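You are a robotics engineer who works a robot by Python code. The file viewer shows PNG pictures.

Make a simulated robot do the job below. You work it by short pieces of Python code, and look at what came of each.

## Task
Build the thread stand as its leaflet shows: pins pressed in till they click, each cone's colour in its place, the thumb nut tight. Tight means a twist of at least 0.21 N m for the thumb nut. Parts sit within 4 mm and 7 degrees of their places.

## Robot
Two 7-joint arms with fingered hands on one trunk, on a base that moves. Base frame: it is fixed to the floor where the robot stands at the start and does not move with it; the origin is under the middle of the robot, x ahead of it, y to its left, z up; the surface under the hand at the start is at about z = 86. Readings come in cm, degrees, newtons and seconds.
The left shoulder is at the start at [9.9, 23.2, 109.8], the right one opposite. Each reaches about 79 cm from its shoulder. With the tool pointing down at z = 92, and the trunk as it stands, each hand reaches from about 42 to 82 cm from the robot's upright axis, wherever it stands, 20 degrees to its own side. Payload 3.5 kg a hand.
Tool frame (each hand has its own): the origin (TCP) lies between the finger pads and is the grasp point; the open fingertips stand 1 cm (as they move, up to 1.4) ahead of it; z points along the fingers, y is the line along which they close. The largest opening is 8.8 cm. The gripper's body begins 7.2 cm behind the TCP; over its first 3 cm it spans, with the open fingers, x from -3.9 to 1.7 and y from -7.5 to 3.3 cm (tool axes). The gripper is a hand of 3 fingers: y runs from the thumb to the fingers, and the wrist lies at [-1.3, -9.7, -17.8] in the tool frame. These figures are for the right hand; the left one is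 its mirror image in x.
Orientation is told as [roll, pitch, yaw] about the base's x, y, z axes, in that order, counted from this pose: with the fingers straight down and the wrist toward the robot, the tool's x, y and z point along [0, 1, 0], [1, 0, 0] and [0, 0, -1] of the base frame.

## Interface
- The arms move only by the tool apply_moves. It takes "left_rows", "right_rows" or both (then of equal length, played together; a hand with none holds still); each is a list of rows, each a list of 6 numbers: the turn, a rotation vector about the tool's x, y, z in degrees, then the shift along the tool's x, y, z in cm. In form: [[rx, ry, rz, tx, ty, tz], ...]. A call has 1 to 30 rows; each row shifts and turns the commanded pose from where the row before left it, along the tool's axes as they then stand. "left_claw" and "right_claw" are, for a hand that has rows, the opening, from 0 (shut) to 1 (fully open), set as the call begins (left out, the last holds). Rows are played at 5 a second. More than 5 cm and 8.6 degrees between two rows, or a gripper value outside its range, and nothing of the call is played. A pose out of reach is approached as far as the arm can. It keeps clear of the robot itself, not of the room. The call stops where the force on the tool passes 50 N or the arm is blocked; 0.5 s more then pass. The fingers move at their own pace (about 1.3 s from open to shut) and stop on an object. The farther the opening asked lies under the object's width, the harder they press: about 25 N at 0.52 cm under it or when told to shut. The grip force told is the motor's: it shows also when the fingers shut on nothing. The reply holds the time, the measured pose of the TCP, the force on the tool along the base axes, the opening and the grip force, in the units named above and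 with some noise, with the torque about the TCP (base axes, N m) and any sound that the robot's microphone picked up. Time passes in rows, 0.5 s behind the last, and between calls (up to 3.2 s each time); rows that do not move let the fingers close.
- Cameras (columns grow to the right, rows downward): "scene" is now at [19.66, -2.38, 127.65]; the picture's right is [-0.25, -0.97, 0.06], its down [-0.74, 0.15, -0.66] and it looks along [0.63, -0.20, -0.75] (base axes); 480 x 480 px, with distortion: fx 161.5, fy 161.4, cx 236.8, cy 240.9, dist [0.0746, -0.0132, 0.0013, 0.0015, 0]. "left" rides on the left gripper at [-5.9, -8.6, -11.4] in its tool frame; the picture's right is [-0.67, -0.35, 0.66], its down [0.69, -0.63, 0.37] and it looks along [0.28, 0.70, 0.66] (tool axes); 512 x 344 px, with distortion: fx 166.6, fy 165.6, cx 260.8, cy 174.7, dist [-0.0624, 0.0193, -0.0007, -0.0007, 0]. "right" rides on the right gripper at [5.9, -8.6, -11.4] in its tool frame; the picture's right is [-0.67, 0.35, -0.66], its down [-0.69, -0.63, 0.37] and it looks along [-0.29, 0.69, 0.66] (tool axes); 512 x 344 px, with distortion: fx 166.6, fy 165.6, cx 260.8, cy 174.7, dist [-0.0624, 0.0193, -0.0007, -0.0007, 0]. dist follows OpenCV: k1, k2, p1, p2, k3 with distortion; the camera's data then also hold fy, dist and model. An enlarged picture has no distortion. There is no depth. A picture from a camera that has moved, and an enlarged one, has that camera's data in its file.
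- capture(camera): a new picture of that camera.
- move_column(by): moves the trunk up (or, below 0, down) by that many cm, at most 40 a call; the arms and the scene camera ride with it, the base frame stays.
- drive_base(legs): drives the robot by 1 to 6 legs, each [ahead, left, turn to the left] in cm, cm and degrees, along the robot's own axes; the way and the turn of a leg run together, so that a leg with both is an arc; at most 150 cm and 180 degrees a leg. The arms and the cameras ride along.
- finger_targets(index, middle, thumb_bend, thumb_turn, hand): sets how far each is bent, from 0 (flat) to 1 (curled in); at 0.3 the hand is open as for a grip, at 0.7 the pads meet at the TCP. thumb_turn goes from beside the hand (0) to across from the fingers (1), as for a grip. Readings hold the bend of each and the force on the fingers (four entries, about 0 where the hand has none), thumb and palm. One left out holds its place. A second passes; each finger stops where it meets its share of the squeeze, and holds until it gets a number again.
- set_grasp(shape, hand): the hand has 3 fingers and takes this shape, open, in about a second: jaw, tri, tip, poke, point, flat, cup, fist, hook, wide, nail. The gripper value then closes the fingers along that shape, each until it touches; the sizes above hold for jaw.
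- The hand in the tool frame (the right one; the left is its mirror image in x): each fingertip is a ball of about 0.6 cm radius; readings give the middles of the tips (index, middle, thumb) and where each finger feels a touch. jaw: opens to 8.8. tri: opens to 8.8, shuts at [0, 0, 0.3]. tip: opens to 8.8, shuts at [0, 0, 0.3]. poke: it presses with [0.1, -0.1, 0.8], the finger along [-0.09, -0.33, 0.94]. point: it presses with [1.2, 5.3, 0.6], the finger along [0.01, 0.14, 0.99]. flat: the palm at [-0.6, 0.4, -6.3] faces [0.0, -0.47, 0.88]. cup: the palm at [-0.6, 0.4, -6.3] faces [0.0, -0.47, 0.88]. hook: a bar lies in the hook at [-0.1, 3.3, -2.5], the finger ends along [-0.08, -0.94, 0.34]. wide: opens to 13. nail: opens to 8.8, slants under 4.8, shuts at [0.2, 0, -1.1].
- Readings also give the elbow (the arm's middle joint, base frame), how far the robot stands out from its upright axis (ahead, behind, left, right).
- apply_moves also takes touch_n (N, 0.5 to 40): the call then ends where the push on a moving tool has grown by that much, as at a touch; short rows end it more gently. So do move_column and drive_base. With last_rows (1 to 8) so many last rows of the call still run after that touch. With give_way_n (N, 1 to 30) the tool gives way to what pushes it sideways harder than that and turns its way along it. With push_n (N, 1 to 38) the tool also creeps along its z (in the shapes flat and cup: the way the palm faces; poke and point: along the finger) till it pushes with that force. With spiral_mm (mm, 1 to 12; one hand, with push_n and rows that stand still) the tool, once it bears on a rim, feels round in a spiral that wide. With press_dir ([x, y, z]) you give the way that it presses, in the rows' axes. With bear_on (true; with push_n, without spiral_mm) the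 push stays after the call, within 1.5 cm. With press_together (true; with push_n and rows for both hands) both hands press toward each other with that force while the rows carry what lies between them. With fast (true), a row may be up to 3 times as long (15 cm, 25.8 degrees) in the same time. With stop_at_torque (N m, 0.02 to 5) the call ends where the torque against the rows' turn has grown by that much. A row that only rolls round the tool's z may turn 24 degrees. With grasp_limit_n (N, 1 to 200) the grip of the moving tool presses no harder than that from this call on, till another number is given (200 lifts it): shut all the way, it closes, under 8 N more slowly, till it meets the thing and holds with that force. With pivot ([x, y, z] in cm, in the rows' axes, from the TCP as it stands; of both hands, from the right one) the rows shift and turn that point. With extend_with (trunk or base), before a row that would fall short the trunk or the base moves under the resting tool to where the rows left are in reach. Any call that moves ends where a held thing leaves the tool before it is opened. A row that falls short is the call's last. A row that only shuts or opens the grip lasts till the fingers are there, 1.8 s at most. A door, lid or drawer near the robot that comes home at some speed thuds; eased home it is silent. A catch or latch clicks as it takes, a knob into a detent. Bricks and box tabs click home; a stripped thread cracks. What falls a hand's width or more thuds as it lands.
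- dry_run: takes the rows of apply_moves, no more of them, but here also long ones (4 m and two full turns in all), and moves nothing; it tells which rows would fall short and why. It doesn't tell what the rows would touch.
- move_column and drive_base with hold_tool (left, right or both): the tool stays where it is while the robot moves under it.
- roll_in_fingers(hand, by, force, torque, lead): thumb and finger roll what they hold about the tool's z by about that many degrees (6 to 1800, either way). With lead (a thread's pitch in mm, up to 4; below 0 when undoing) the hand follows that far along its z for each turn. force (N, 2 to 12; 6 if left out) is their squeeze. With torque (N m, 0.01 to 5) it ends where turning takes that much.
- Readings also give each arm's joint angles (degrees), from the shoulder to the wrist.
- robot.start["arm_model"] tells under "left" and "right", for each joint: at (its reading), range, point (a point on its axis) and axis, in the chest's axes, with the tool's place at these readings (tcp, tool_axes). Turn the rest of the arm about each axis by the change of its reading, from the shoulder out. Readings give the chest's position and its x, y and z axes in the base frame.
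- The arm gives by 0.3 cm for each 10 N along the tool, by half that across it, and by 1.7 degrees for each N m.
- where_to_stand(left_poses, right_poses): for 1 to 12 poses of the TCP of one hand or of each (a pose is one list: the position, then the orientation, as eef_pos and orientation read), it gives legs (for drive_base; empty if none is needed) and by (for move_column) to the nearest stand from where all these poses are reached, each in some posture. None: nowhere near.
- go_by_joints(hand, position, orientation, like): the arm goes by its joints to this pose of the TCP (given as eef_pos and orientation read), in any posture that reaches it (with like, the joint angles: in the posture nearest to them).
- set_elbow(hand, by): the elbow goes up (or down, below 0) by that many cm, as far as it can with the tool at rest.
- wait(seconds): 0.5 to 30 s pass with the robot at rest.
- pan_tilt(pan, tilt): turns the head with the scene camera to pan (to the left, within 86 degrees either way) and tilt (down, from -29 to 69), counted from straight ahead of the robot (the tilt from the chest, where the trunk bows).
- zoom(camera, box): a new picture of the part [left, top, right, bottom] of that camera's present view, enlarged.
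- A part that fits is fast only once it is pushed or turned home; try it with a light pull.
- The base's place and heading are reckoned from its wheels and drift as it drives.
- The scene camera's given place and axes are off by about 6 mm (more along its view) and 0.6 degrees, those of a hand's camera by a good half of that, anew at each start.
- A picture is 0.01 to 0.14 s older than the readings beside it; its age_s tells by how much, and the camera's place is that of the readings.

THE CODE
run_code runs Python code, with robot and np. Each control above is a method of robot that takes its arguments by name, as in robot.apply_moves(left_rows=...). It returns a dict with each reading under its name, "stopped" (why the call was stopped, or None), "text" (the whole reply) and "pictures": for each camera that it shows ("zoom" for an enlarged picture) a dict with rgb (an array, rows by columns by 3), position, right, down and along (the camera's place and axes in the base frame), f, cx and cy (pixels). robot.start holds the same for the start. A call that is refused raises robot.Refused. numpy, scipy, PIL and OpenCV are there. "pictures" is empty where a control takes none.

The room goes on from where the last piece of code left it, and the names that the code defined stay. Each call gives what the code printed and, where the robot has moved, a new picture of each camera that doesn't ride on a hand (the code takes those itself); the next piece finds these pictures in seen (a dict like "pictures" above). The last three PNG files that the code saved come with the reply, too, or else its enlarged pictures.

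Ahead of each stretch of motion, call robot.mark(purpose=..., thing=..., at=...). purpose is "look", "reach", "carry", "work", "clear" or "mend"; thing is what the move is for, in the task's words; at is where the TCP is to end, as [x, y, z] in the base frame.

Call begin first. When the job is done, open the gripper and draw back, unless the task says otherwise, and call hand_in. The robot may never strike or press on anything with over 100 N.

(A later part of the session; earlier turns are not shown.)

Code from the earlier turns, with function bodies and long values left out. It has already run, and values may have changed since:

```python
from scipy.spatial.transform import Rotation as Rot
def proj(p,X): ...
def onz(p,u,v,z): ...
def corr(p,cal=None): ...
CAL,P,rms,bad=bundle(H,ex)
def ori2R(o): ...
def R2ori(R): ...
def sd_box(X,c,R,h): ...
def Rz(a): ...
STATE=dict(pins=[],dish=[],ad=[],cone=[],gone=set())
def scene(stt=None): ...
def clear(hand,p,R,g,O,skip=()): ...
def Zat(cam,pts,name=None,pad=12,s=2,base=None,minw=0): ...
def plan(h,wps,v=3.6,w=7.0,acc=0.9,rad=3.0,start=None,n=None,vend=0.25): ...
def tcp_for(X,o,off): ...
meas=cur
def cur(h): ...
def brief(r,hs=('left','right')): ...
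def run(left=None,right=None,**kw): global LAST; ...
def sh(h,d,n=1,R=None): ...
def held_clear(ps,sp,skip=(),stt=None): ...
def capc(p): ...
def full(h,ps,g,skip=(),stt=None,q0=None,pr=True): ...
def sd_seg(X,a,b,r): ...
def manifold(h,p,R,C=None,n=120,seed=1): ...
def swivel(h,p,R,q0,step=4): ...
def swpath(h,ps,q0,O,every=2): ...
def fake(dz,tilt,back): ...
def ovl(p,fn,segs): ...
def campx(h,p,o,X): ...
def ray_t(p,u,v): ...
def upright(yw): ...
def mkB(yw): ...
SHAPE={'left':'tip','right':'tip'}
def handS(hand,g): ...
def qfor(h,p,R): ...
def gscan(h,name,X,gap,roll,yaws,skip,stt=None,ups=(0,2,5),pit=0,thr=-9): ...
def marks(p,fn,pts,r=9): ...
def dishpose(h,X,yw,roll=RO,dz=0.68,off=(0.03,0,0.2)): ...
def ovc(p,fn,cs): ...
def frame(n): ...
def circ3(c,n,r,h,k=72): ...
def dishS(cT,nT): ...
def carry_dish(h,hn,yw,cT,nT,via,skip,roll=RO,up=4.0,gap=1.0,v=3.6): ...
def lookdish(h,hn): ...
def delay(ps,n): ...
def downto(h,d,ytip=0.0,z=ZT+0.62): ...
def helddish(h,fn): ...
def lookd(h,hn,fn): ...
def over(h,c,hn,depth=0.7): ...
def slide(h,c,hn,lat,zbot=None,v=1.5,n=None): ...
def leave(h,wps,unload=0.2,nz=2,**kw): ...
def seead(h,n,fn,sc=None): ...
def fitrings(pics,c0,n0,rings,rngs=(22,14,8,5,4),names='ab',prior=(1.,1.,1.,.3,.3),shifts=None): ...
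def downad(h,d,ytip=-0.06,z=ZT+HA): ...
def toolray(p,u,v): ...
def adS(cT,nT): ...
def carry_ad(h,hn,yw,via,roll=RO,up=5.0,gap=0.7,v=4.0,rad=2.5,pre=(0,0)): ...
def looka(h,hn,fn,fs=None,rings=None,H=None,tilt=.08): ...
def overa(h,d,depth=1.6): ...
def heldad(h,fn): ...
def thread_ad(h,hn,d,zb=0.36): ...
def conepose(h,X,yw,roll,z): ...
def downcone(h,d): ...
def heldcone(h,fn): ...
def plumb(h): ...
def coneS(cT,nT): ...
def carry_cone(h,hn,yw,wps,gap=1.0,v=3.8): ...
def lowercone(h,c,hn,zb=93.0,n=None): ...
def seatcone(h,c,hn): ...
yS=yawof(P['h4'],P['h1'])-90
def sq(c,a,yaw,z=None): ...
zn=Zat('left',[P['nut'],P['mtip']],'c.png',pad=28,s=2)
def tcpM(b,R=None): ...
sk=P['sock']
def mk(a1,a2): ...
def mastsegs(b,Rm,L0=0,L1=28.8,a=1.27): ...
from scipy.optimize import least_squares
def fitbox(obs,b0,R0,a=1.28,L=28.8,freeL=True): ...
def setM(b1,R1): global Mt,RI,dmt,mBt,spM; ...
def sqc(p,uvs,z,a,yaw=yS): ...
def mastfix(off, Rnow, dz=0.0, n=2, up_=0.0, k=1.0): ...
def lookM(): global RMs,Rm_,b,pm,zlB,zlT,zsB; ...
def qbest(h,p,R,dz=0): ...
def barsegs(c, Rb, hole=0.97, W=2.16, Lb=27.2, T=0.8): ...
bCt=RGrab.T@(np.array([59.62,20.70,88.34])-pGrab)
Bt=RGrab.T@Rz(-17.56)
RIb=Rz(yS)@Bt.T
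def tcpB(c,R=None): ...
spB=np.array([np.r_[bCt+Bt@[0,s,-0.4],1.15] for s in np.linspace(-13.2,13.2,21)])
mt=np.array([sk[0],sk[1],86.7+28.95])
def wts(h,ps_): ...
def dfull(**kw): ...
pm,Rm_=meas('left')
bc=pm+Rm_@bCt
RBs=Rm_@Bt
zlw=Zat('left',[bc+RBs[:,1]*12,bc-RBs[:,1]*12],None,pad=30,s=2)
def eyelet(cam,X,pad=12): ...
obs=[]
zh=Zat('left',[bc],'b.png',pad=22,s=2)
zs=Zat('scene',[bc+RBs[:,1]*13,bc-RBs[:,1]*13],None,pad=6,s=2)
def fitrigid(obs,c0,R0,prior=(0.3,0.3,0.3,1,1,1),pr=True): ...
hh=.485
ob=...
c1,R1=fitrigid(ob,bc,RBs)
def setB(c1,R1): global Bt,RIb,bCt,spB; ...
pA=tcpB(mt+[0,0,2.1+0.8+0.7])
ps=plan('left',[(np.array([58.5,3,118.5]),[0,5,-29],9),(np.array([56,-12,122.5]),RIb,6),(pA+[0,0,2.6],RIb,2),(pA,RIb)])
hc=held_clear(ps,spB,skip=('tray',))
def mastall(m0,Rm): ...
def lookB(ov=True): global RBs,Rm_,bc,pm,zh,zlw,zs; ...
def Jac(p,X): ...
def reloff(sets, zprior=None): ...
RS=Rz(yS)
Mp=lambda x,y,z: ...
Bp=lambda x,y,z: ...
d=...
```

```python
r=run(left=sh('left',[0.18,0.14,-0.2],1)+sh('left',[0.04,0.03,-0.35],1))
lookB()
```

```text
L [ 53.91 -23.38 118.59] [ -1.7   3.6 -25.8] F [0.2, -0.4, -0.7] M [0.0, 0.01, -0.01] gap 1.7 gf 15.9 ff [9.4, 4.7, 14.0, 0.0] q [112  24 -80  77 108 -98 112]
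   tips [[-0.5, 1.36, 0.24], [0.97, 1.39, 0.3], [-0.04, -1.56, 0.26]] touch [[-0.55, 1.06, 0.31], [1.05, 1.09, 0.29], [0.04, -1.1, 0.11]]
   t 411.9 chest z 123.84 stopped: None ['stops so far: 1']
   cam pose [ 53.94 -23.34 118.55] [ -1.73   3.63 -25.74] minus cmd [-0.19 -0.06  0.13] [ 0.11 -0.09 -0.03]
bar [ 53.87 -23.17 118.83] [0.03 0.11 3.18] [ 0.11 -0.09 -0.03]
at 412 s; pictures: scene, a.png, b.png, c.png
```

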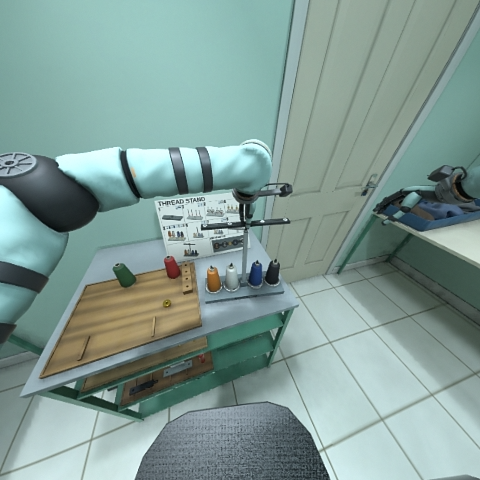

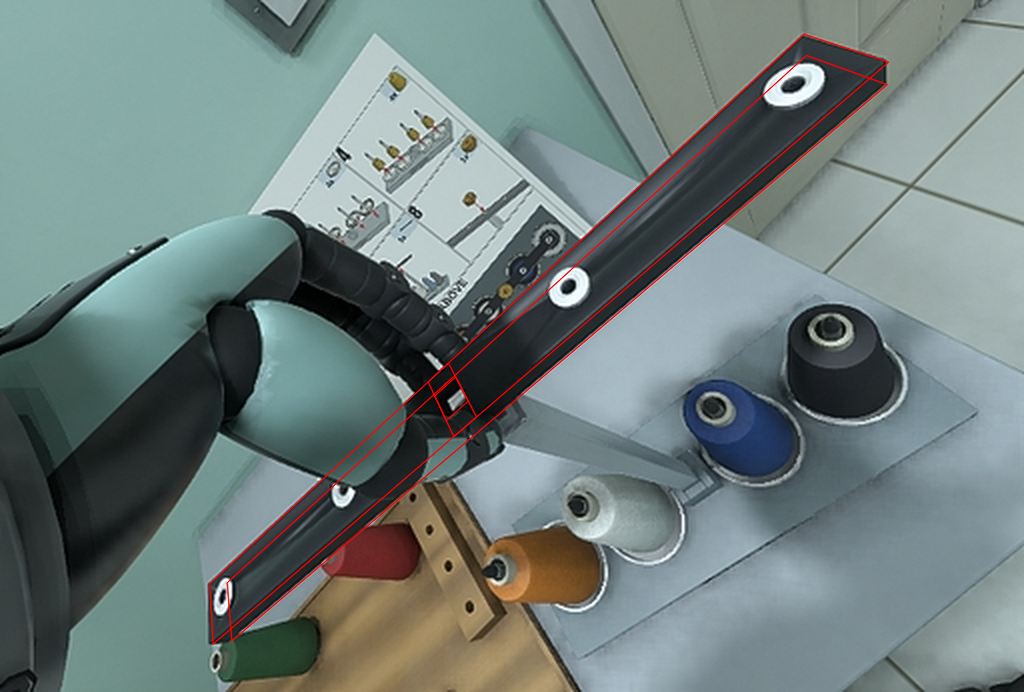

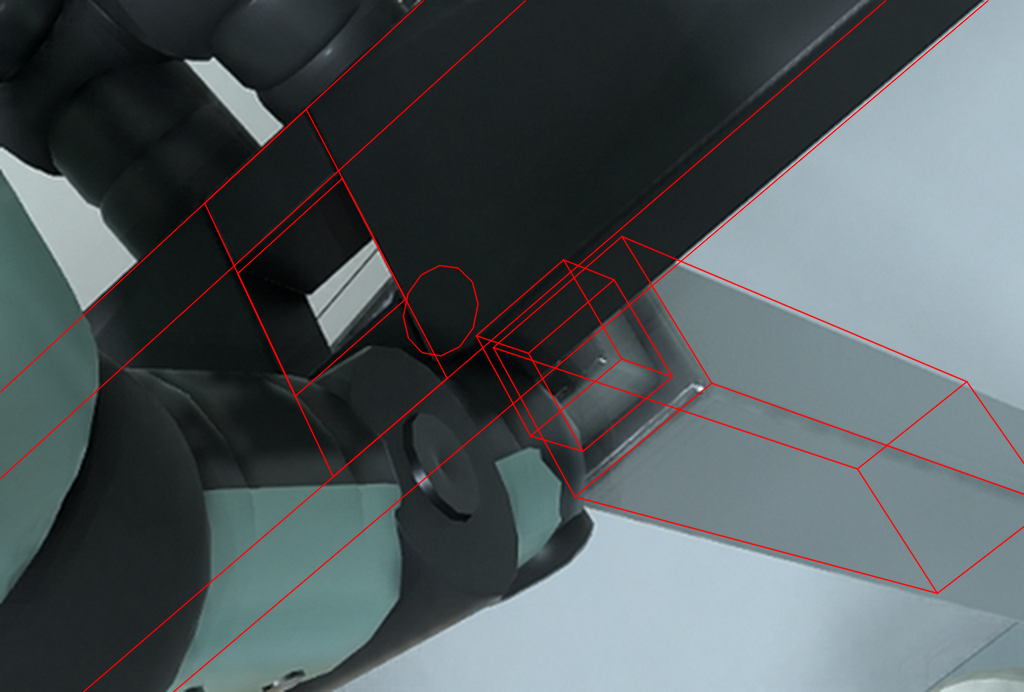

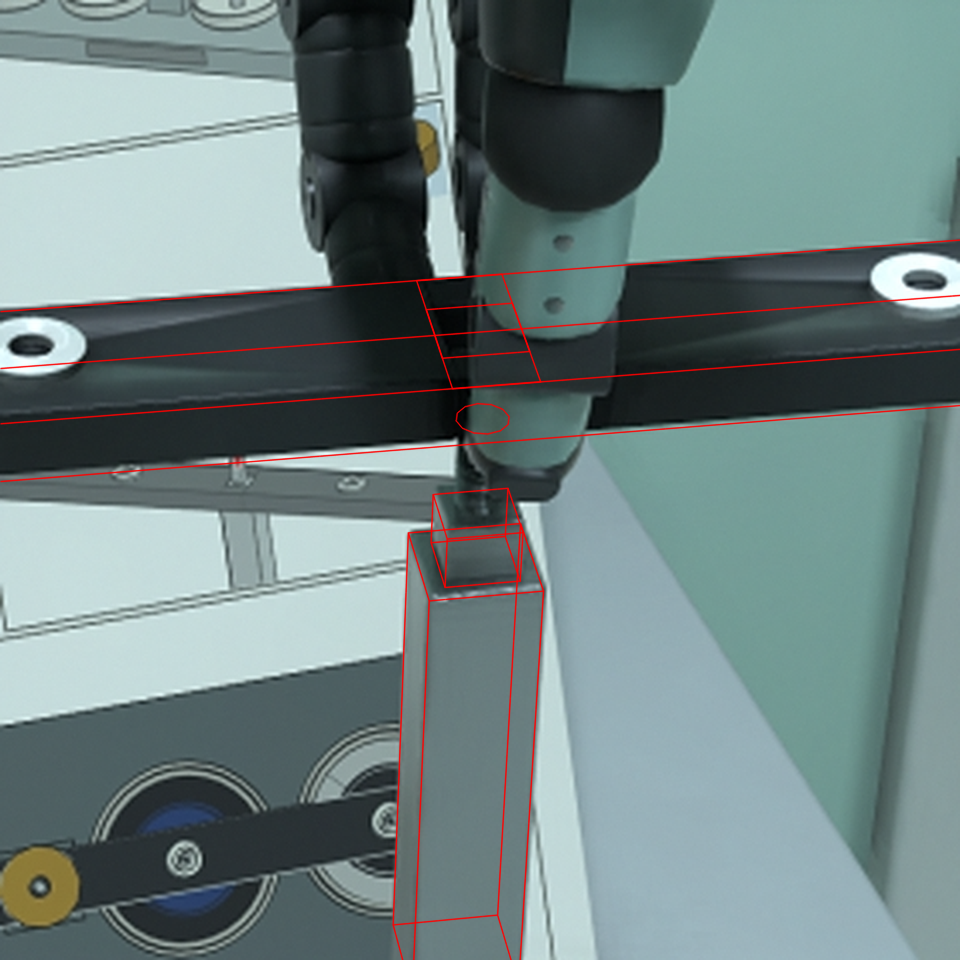

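```python
d=reloff([(zh,[(Bp(1.08,hh,0),205,204),(Bp(hh,hh,-.75),306,294),(Bp(-hh,-hh,0),401,298)],[(Mp(-.66,-.66,0),704,389)]),
          (zs,[(Bp(0,5,.18),31,345),(Bp(0,-5,.18),927,281)],[(Mp(-.66,.66,0),430,596),(Mp(-.66,-.66,0),545,586)])],zprior=(0,0.1))
o=bc-mt+d; print(d,'bar minus mast',o)
assert np.linalg.norm(o[:2])<0.2
dz=-(o[2]-0.75-0.92)
r=run(left=sh('left',[-o[0]*0.6,-o[1]*0.6,-0.2],1)+sh('left',[0,0,dz+0.2],4),touch_n=2.5)
lookB(False)
```

```text
res [ 0.01  0.   -0.01 -0.01 -0.  ] cond [1.4  1.32 0.46]
[-0.01 -0.06 -0.03] bar minus mast [0.03 0.05 3.15]
L [ 53.8  -23.45 117.11] [ -1.7   3.6 -25.8] F [-0.4, -0.2, -0.6] M [0.01, 0.01, -0.01] gap 1.7 gf 15.9 ff [9.4, 4.7, 14.0, 0.0] q [111  24 -81  78 106 -97 113]
   tips [[-0.5, 1.36, 0.24], [0.97, 1.39, 0.3], [-0.04, -1.56, 0.26]] touch [[-0.5, 1.19, 0.3], [1.06, 1.05, 0.34], [-0.04, -1.14, 0.18]]
   t 414.0 chest z 123.84 stopped: None ['stops so far: 1']
   cam pose [ 53.92 -23.35 117.1 ] [ -1.69   3.6  -25.7 ] minus cmd [-0.19 -0.04  0.15] [ 0.13 -0.14  0.  ]
bar [ 53.85 -23.18 117.37] [0.01 0.1  1.72] [ 0.13 -0.14  0.  ]
at 414 s; pictures: scene, a.png, b.png, c.png
```

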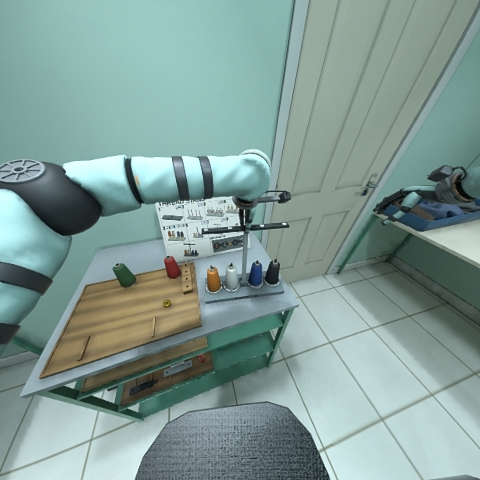

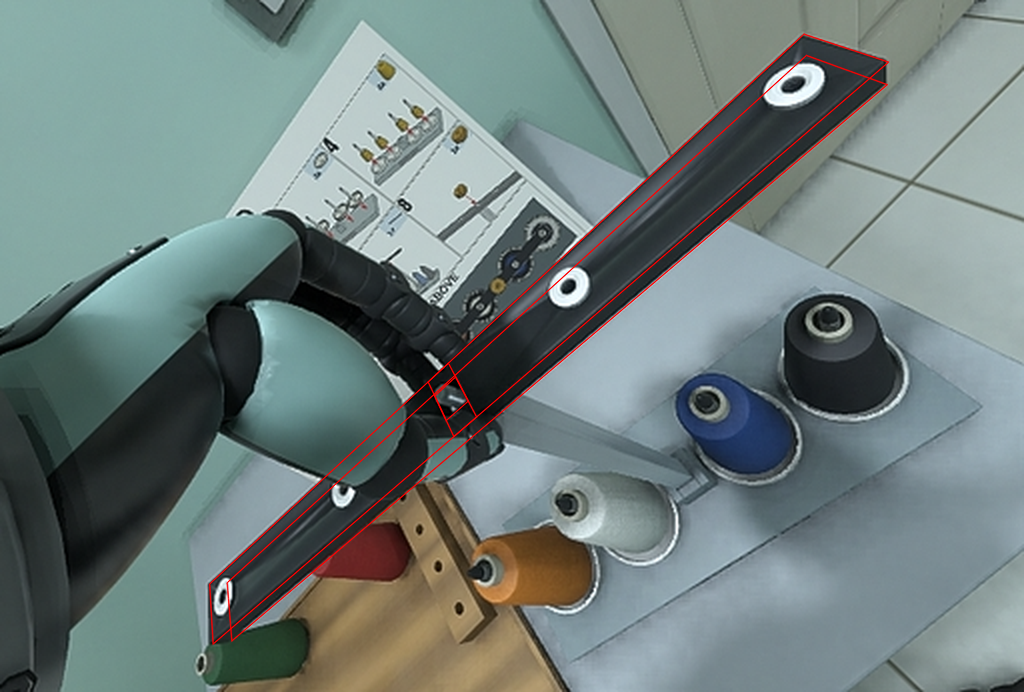

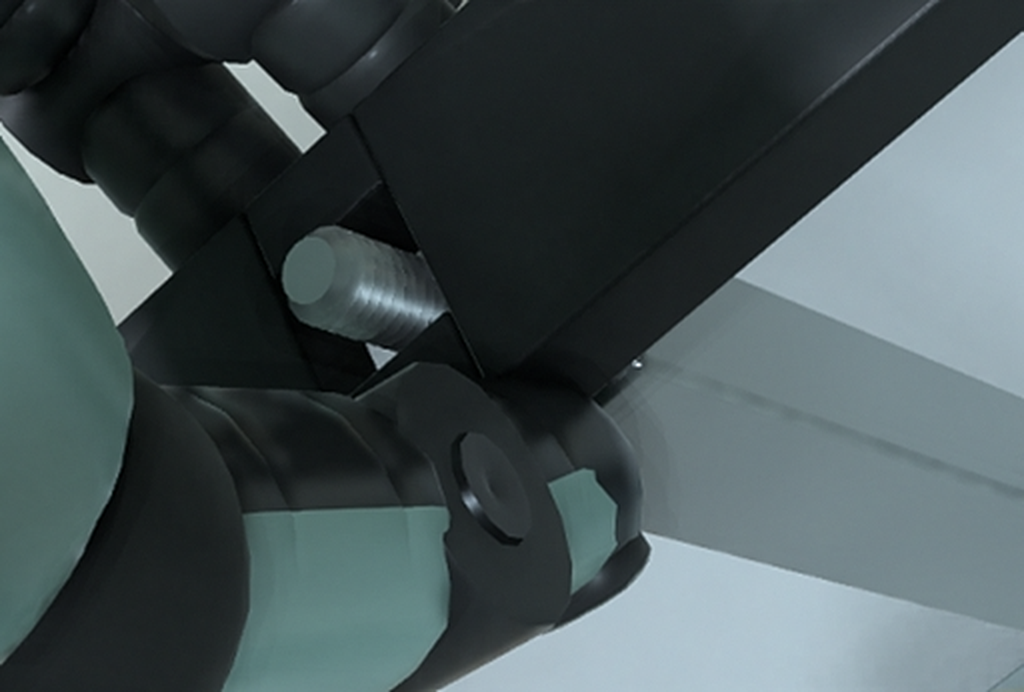

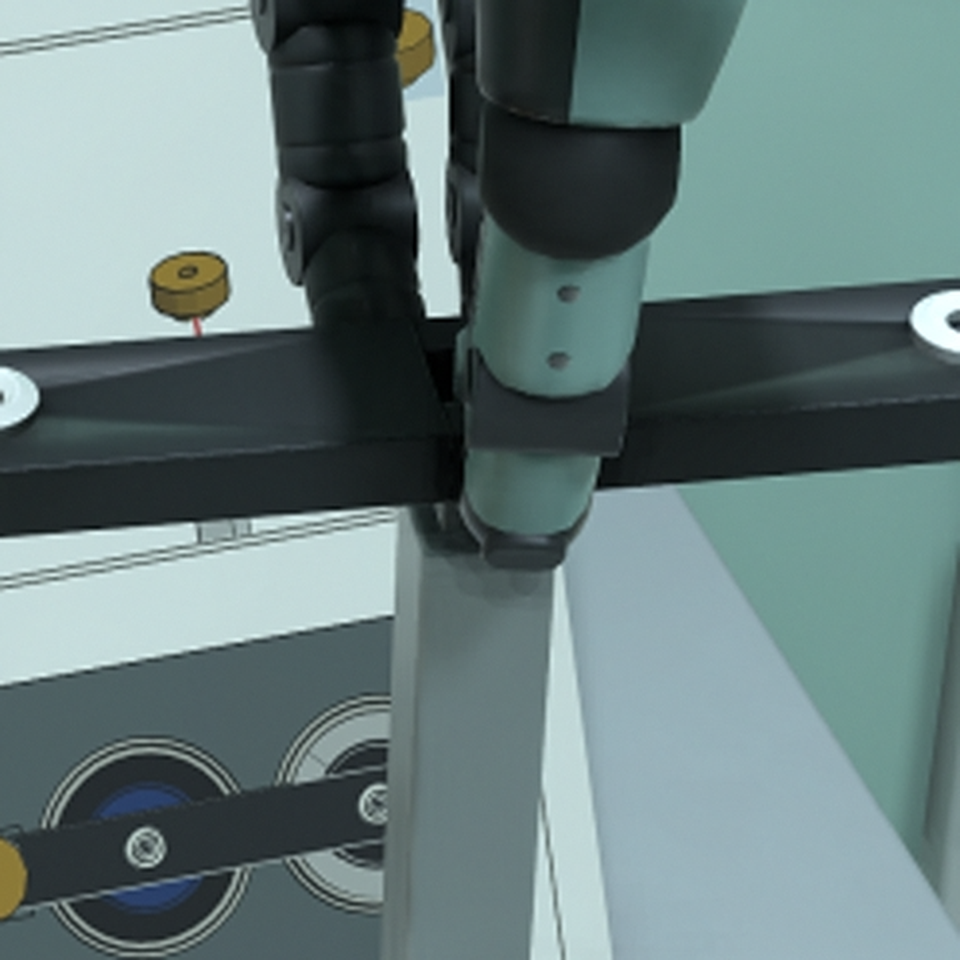

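```python
hs=[(Bp(1.08,hh,0),243,212),(Bp(1.08,-hh,0),351,113),(Bp(hh,-hh,0),381,181),(Bp(-hh,-hh,0),448,312)]
for ht in (2.05,2.12,2.2):
    d=reloff([(zh,hs,[(Mp(0,0,ht),309,270)])],zprior=(-0.03,1)); print(ht,RS.T@(bc-mt+d))
d=reloff([(zh,hs,[(Mp(-.66,-.66,0),641,367)])],zprior=(-0.03,1)); print('shoulder',RS.T@(bc-mt+d))
ovl(zh,'a.png',barsegs(bc,RBs,Lb=26.9,T=.75)+mastall(mt,RS)); ovl(zs,'b.png',barsegs(bc,RBs,Lb=26.9,T=.75)+mastall(mt,RS))
```

```text
res [ 0.  0. -0.] cond [1.28 1.   0.58]
2.05 [-0.15 -0.04  1.69]
res [-0.  0. -0.] cond [1.28 1.   0.58]
2.12 [-0.1  -0.01  1.69]
res [-0.  0.  0.] cond [1.28 1.   0.58]
2.2 [-0.04  0.04  1.69]
res [ 0. -0. -0.] cond [1.24 0.98 0.66]
shoulder [-0.02  0.01  1.69]
at 414 s; pictures: a.png, b.png
```

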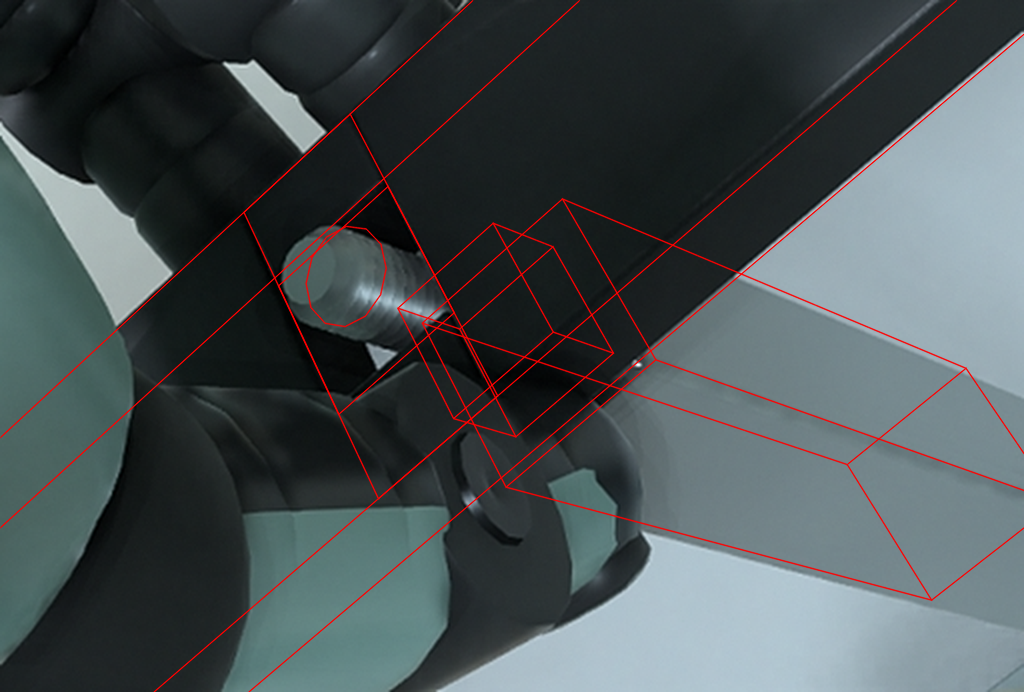

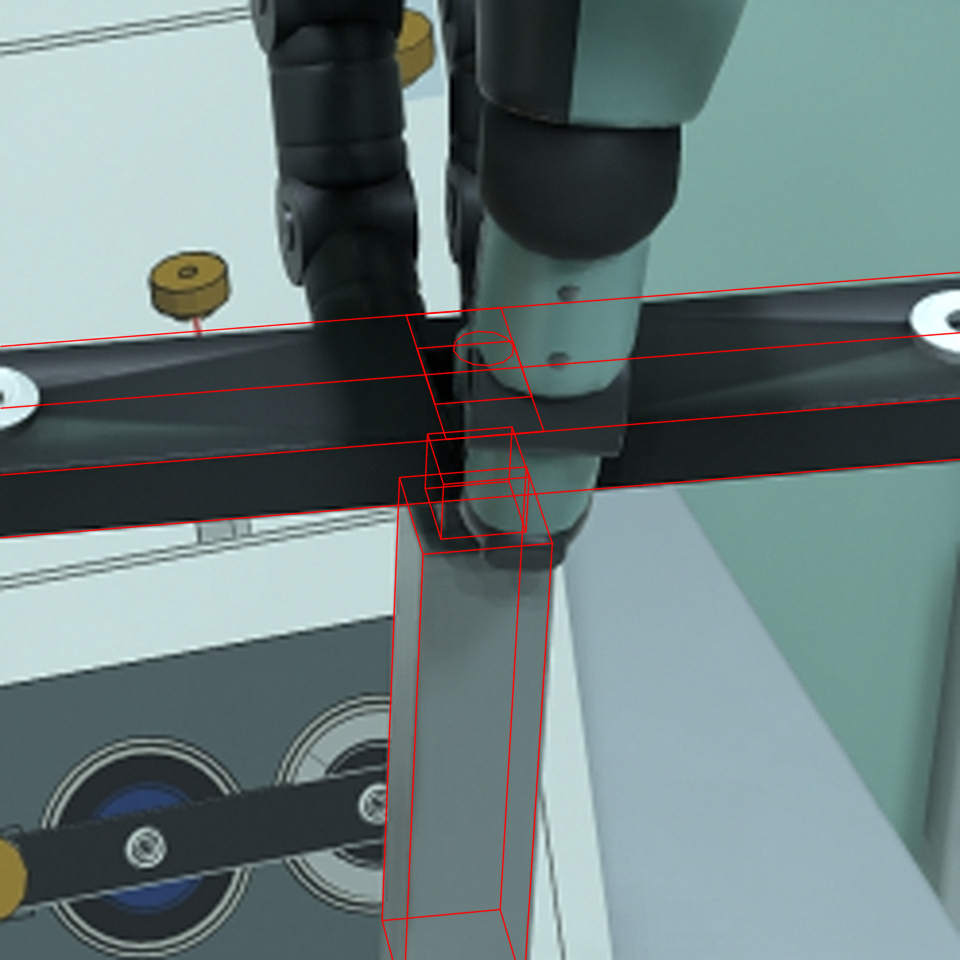

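```python
r=run(left=sh('left',list(RS@[0.03,0,0]+[0,0,-0.15]),1)+sh('left',[0,0,-1.1],6),touch_n=2.5)
lookB(False)
```

```text
L [ 53.91 -23.36 116.27] [ -1.7   3.6 -25.8] F [0.3, -0.3, 0.7] M [-0.03, -0.01, 0.02] gap 1.72 gf 15.7 ff [11.5, 4.1, 15.2, 0.0] q [110  24 -81  78 105 -97 113]
   tips [[-0.42, 1.28, 0.28], [0.88, 1.4, 0.35], [-0.04, -1.56, 0.26]] touch [[-0.41, 1.05, 0.34], [0.9, 1.17, 0.22], [0.0, -1.1, 0.16]]
   t 415.9 chest z 123.84 stopped: stopped in row 7 (left hand): the force on the tool changed by as much as was asked; the commanded pose now lies on the row's line, as far along as the tool got ['stops so far: 1', "stopped in row 7 (left hand): the force on the tool changed by as much as was asked; the commanded pose now lies on the row's line, as far along as the tool got"]
   cam pose [ 53.82 -23.44 116.2 ] [ -1.68   3.61 -25.73] minus cmd [-0.32 -0.11  0.51] [ 0.14 -0.13 -0.02]
bar [ 53.75 -23.26 116.48] [-0.09  0.02  0.83] [ 0.14 -0.13 -0.02]
at 416 s; pictures: scene, a.png, b.png, c.png
```

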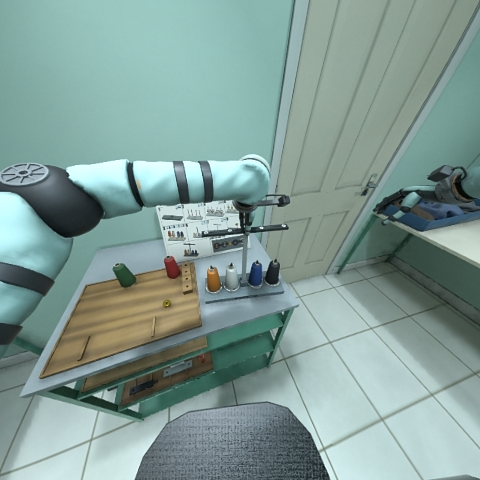

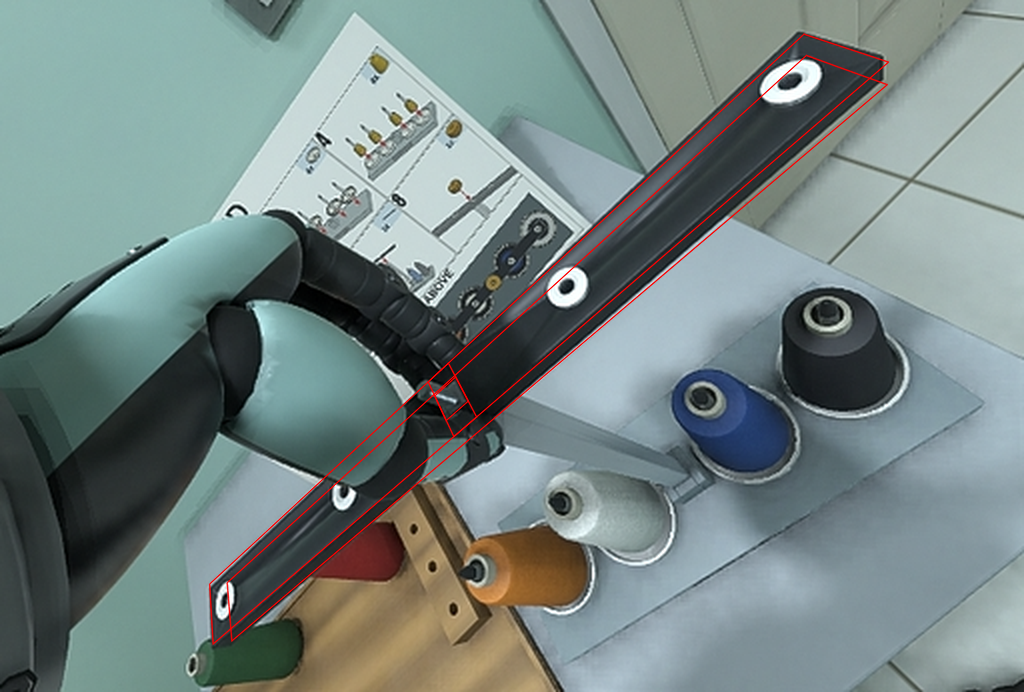

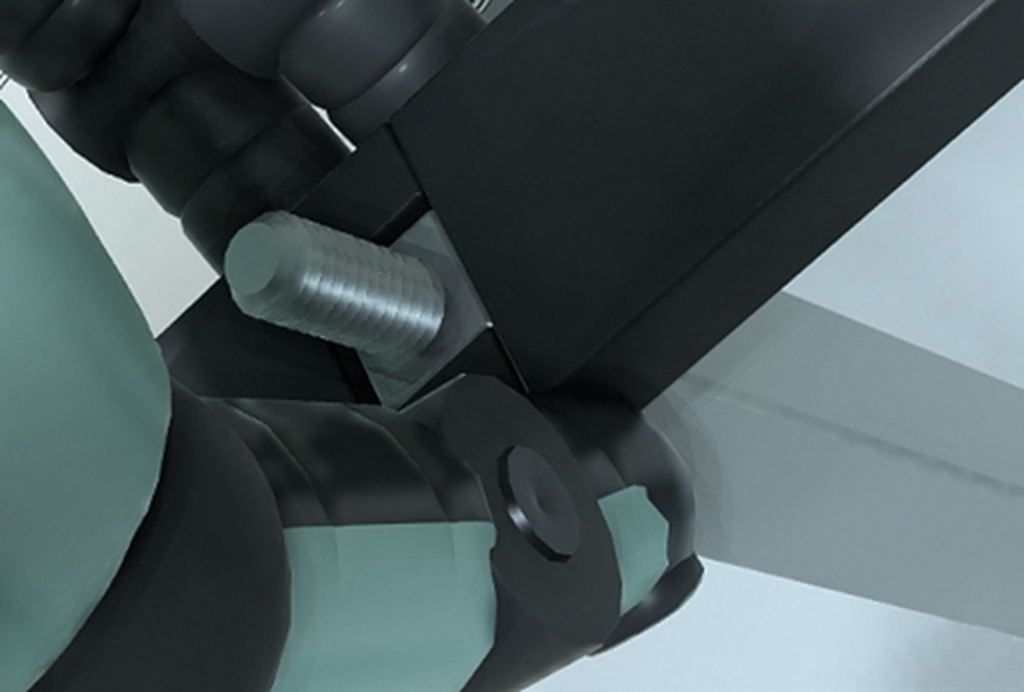

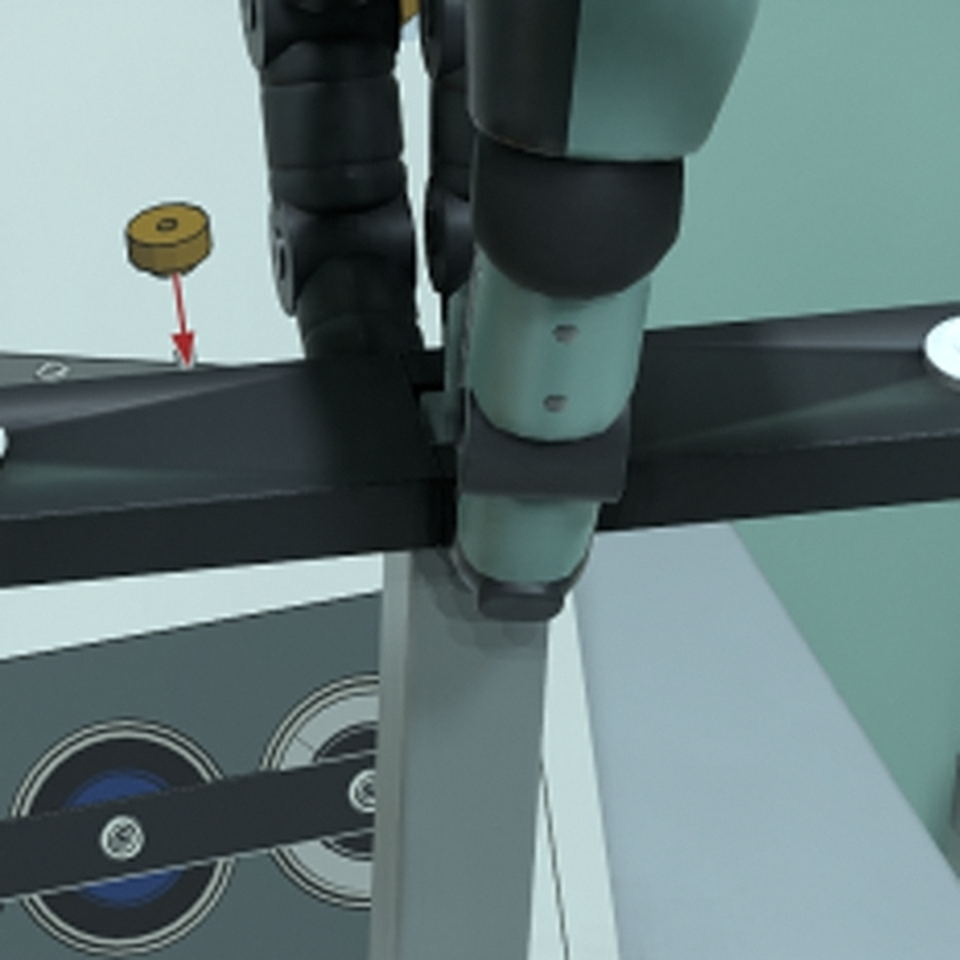

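```python
q=corr(zn)
V=[onz(q,u,v,88.35) for u,v in [(392,264),(448,298),(456,378),(409,472),(330,550),(243,594),(169,596),(124,554),(122,487),(157,407),(223,330),(308,279)]]
V=np.array(V); cN=V.mean(0); an=np.degrees(np.arctan2(*(V-cN)[:,1::-1].T)); print(cN,np.linalg.norm(V-cN,axis=1).round(2),an.round(),np.degrees(np.angle(np.exp(1j*np.radians(an)*12).mean()))/12)
STATE['extra']['bar@']=lambda X:sd_box(X,mt+[0,0,0.4],RS,np.array([1.1,13.5,0.55]))
oN=[0,0,-30]; RN=ori2R(oN)
pN=tcp_for([63.52,5.33,87.9],oN,[0,0,0.3]); hov=pN+[0,0,4.2]
p,R=cur('left')
wps=[(p+[0,0,4.2],R,2.5,2.0),(np.array([60.5,-6,121.]),[0,2,-28],7),(pN+[0,-0.5,17],oN,7),(hov,oN)]
ps=leave('left',wps,unload=0.15,nz=2)
full('left',ps,4.2); print(dfull(left=ps)); O=scene()
print([clear('left',a,b_,4.2,O)[:2] for a,b_ in ps])
for yw in (-15,-30,-45): print(yw,dfull(left=[ps[0],ps[10],ps[-1],(pN,ori2R([0,0,yw]))]),qbest('left',pN,ori2R([0,0,yw]))[2].round())
```

```text
[63.48  5.38 88.35] [1.38 1.38 1.37 1.35 1.36 1.38 1.4  1.4  1.38 1.36 1.38 1.37] [-106. -135. -166.  164.  134.  105.   75.   44.   14.  -16.  -46.  -76.] 14.208910784046566
left rows 21 hand ((0.9, 'bar@', 24), 0) arm ((9.5, 'mast@'), 0) joint margin (19, 4, 15) ikerr 0.0 end q [ 64  68 -84 119  52 -70 105]
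every row is in reach
[(0.9, 'bar@'), (0.9, 'bar@'), (0.9, 'bar@'), (1.0, 'bar@'), (1.3, 'mast@'), (1.9, 'mast@'), (2.7, 'mast@'), (3.1, 'bar@'), (3.1, 'bar@'), (3.2, 'bar@'), (3.2, 'bar@'), (4.8, 'bar@'), (6.9, 'bar@'), (8.6, 'bar@'), (10.3, 'bar@'), (12.1, 'bar@'), (10.5, 'red'), (8.8, 'red'), (7.7, 'red'), (5.6, 'nut'), (4.1, 'nut'), (3.4, 'nut')]
-15 every row is in reach [111.  82.  65.  31. 113.  81.  50.]
-30 every row is in reach [114.  84.  67.  31. 118.  96.  70.]
-45 every row is in reach [117.  81.  70.  33. 117. 110.  93.]
at 416 s; pictures: scene
```

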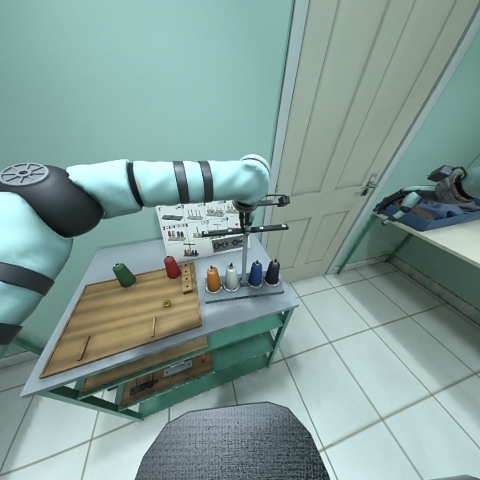

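```python
oN=[0,0,-31]; RN=ori2R(oN)
pN=tcp_for([63.5,5.35,87.9],oN,[0,0,0.3]); hov=pN+[0,0,4.2]
wps=[(p+[0,0,4.2],R,2.5,2.0),(np.array([60.5,-6,121.]),[0,2,-28],7),(pN+[0,-0.5,17],oN,7),(hov,oN)]
ps=leave('left',wps,unload=0.3,nz=2)
robot.mark(purpose='reach',thing='thumb nut',at=[float(x) for x in pN])
r=run(left=ps,left_claw=0.5)
r=robot.set_grasp(shape='tip',hand='left'); LAST=r; SHAPE['left']='tip'; brief(r,['left'])
zl=Zat('left',[P['nut']],'a.png',pad=26,s=2); zsn=Zat('scene',[P['nut']],'b.png',pad=9,s=2)
zs=Zat('scene',[mt+RS@[0,14,1],mt+RS@[0,-14,1],sk],None,pad=8,s=2); ovl(zs,'c.png',barsegs(mt+[0,0,.78],RS,Lb=26.9,T=.75)+mastall(mt,RS))
```

```text
L [63.47  5.37 92.45] [  0.   -0.2 -31.1] F [-1.0, -0.6, -0.1] M [0.02, 0.02, 0.01] gap 4.33 gf 0.0 ff [0.0, 0.1, 0.0, 0.0] q [ 64  68 -83 119  52 -69 103]
   tips [[-0.54, 2.7, 0.3], [0.9, 2.76, 0.25], [0.03, -2.86, 0.31]] touch None
   t 420.4 chest z 123.95 stopped: None ['stops so far: 1']
   cam pose [63.52  5.41 92.32] [ -0.03  -0.21 -31.11] minus cmd [ 0.02  0.06 -0.08] [-0.14 -0.16 -0.11]
L [63.47  5.39 92.47] [  0.1  -0.3 -31.1] F [0.9, 0.3, -1.0] M [-0.03, 0.0, -0.01] gap 7.54 gf 0.0 ff [0.0, 0.0, 0.1, 0.1] q [ 64  68 -83 119  52 -69 103]
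   tips [[-0.05, 4.77, 0.16], [0.81, -0.23, -3.62], [0.0, -5.07, 0.09]] touch None
   t 421.3 chest z 123.95 stopped: None ['stops so far: 1']
at 423 s; pictures: scene, a.png, b.png, c.png
```

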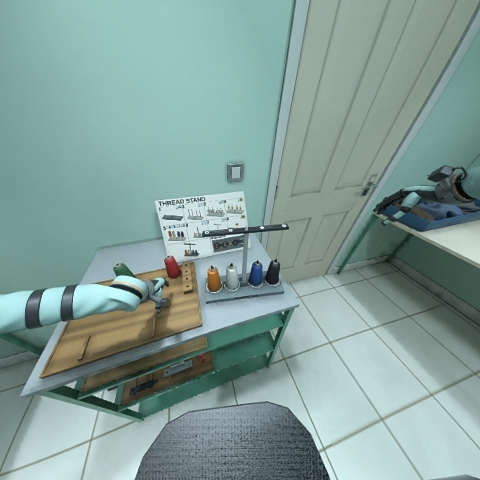

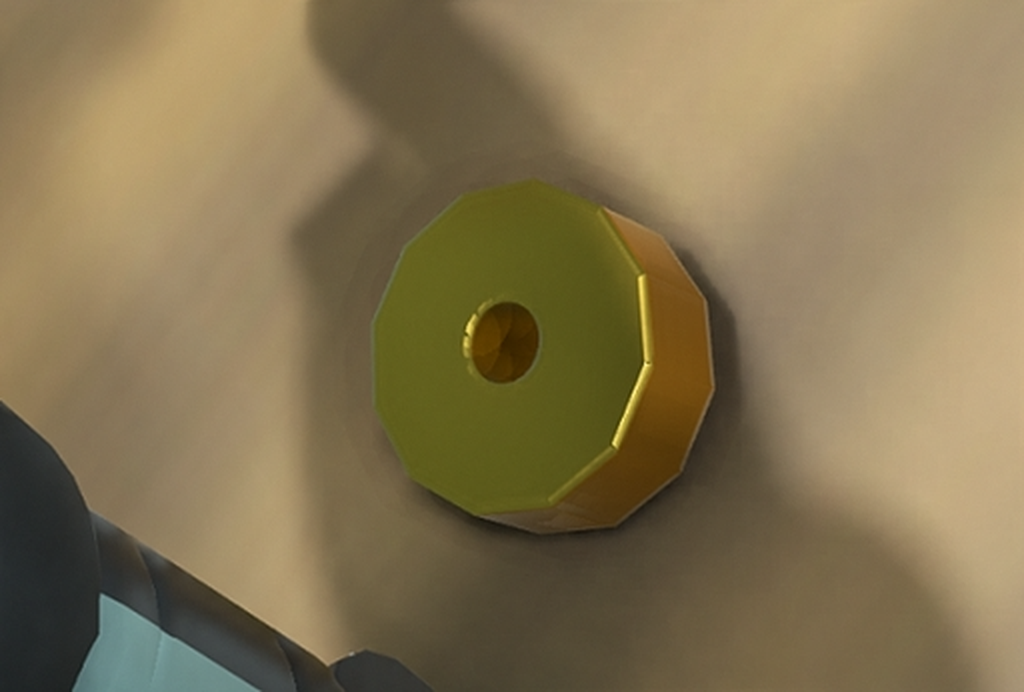

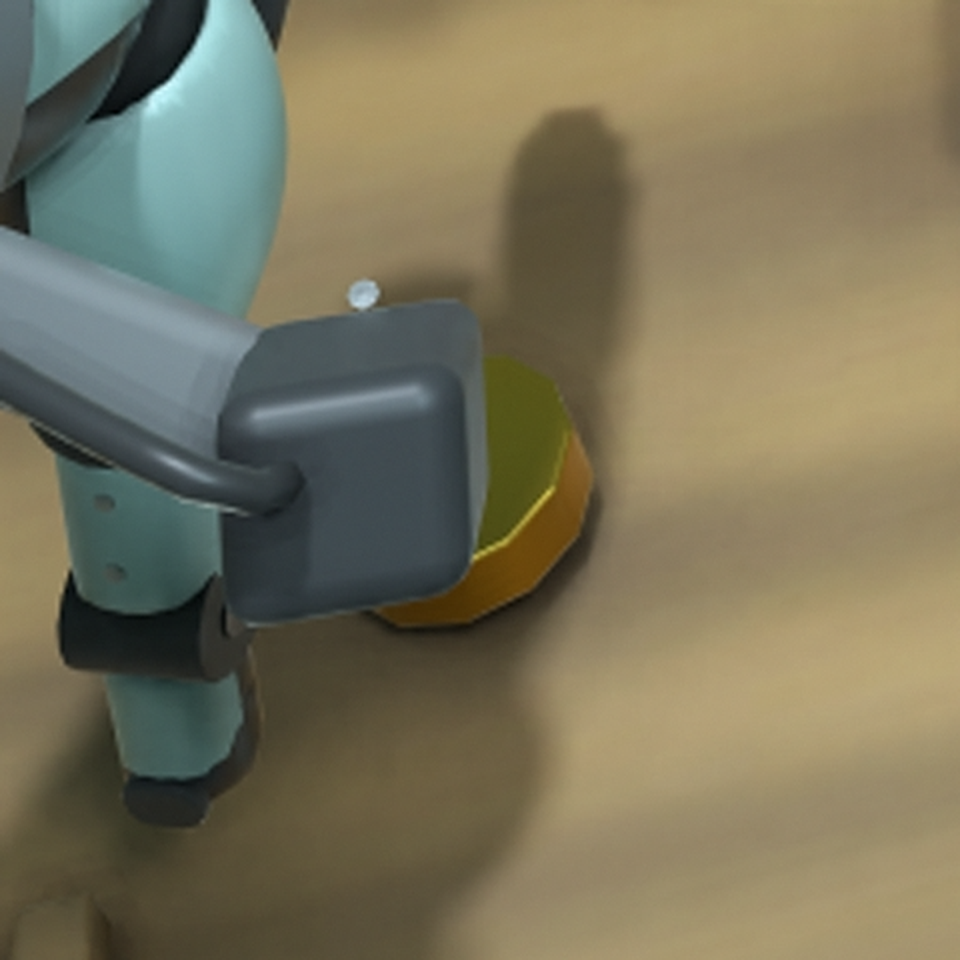

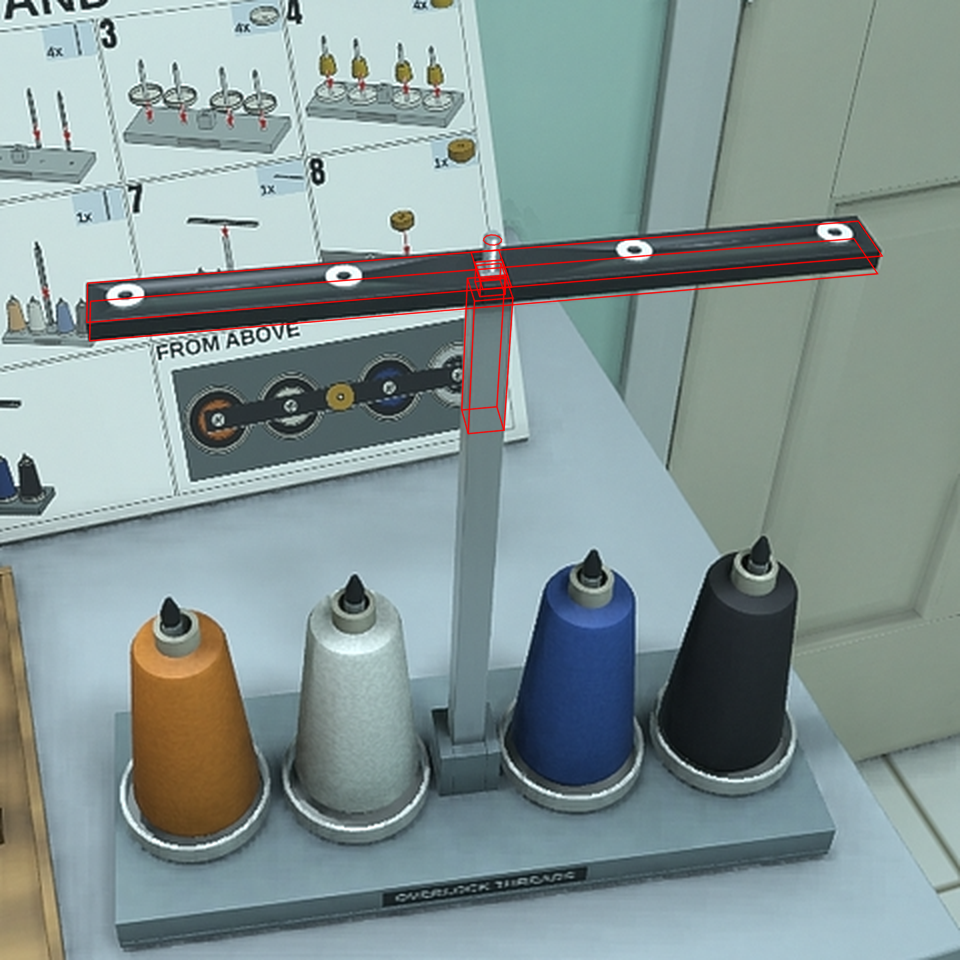

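```python
q=corr(zl)
uvs=[(536,180),(603,208),(643,276),(649,363),(617,449),(551,504),(475,515),(410,479),(375,406),(372,323),(404,246),(463,194)]
for z in (88.2,88.35,88.5):
    V=np.array([onz(q,u,v,z) for u,v in uvs]); c=V.mean(0); an=np.arctan2(*(V-c)[:,1::-1].T)
    print(z,c,np.linalg.norm(V-c,axis=1).mean().round(3),np.degrees(np.angle(np.exp(1j*an*12).mean()))/12)
for z in (87.3,87.4,87.5): print(z,onz(q,715,385,z),onz(q,649,363,88.35),onz(q,684,470,z),onz(q,617,449,88.35))
print(meas('left')[0],cur('left')[0])
```

```text
88.2 [63.65  5.31 88.2 ] 1.398 14.07292455487604
88.35 [63.54  5.31 88.35] 1.385 14.072924554876053
88.5 [63.44  5.3  88.5 ] 1.371 14.07292455487606
87.3 [62.23  4.93 87.3 ] [62.23  4.97 88.35] [62.22  5.66 87.3 ] [62.21  5.68 88.35]
87.4 [62.18  4.93 87.4 ] [62.23  4.97 88.35] [62.16  5.65 87.4 ] [62.21  5.68 88.35]
87.5 [62.12  4.93 87.5 ] [62.23  4.97 88.35] [62.1   5.65 87.5 ] [62.21  5.68 88.35]
[63.52  5.42 92.35] [63.5   5.35 92.4 ]
at 425 s; pictures: none, as the robot has not moved
```

```python
cN=np.array([63.53,5.31,88.35])
pN=tcp_for([cN[0],cN[1],87.88],oN,[0,0,0.3])
ps=plan('left',[(pN,oN)],v=1.0,vend=0.3)
print(len(ps))
r=run(left=ps,left_claw=0.46,touch_n=3)
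zl=Zat('left',[cN],'a.png',pad=36,s=2); zsn=Zat('scene',[cN],'b.png',pad=10,s=2)
pm,Rm_=meas('left'); print(Rm_.T@(cN-pm))
```

```text
6
L [63.57  5.48 88.14] [  0.   -0.2 -31.1] F [-0.9, 0.1, 0.5] M [-0.01, -0.01, 0.04] gap 4.02 gf 0.0 ff [0.0, 0.1, 0.1, 0.0] q [ 59  64 -83 114  45 -66 103]
   tips [[0.02, 2.6, 0.26], [0.67, -0.34, -3.82], [0.04, -2.67, 0.18]] touch None
   t 428.9 chest z 123.95 stopped: None ['stops so far: 1']
   cam pose [63.67  5.43 88.07] [  0.01  -0.22 -31.13] minus cmd [ 0.14  0.12 -0.11] [-0.11 -0.19 -0.13]
[-0.17 -0.06 -0.28]
at 429 s; pictures: scene, a.png, b.png
```

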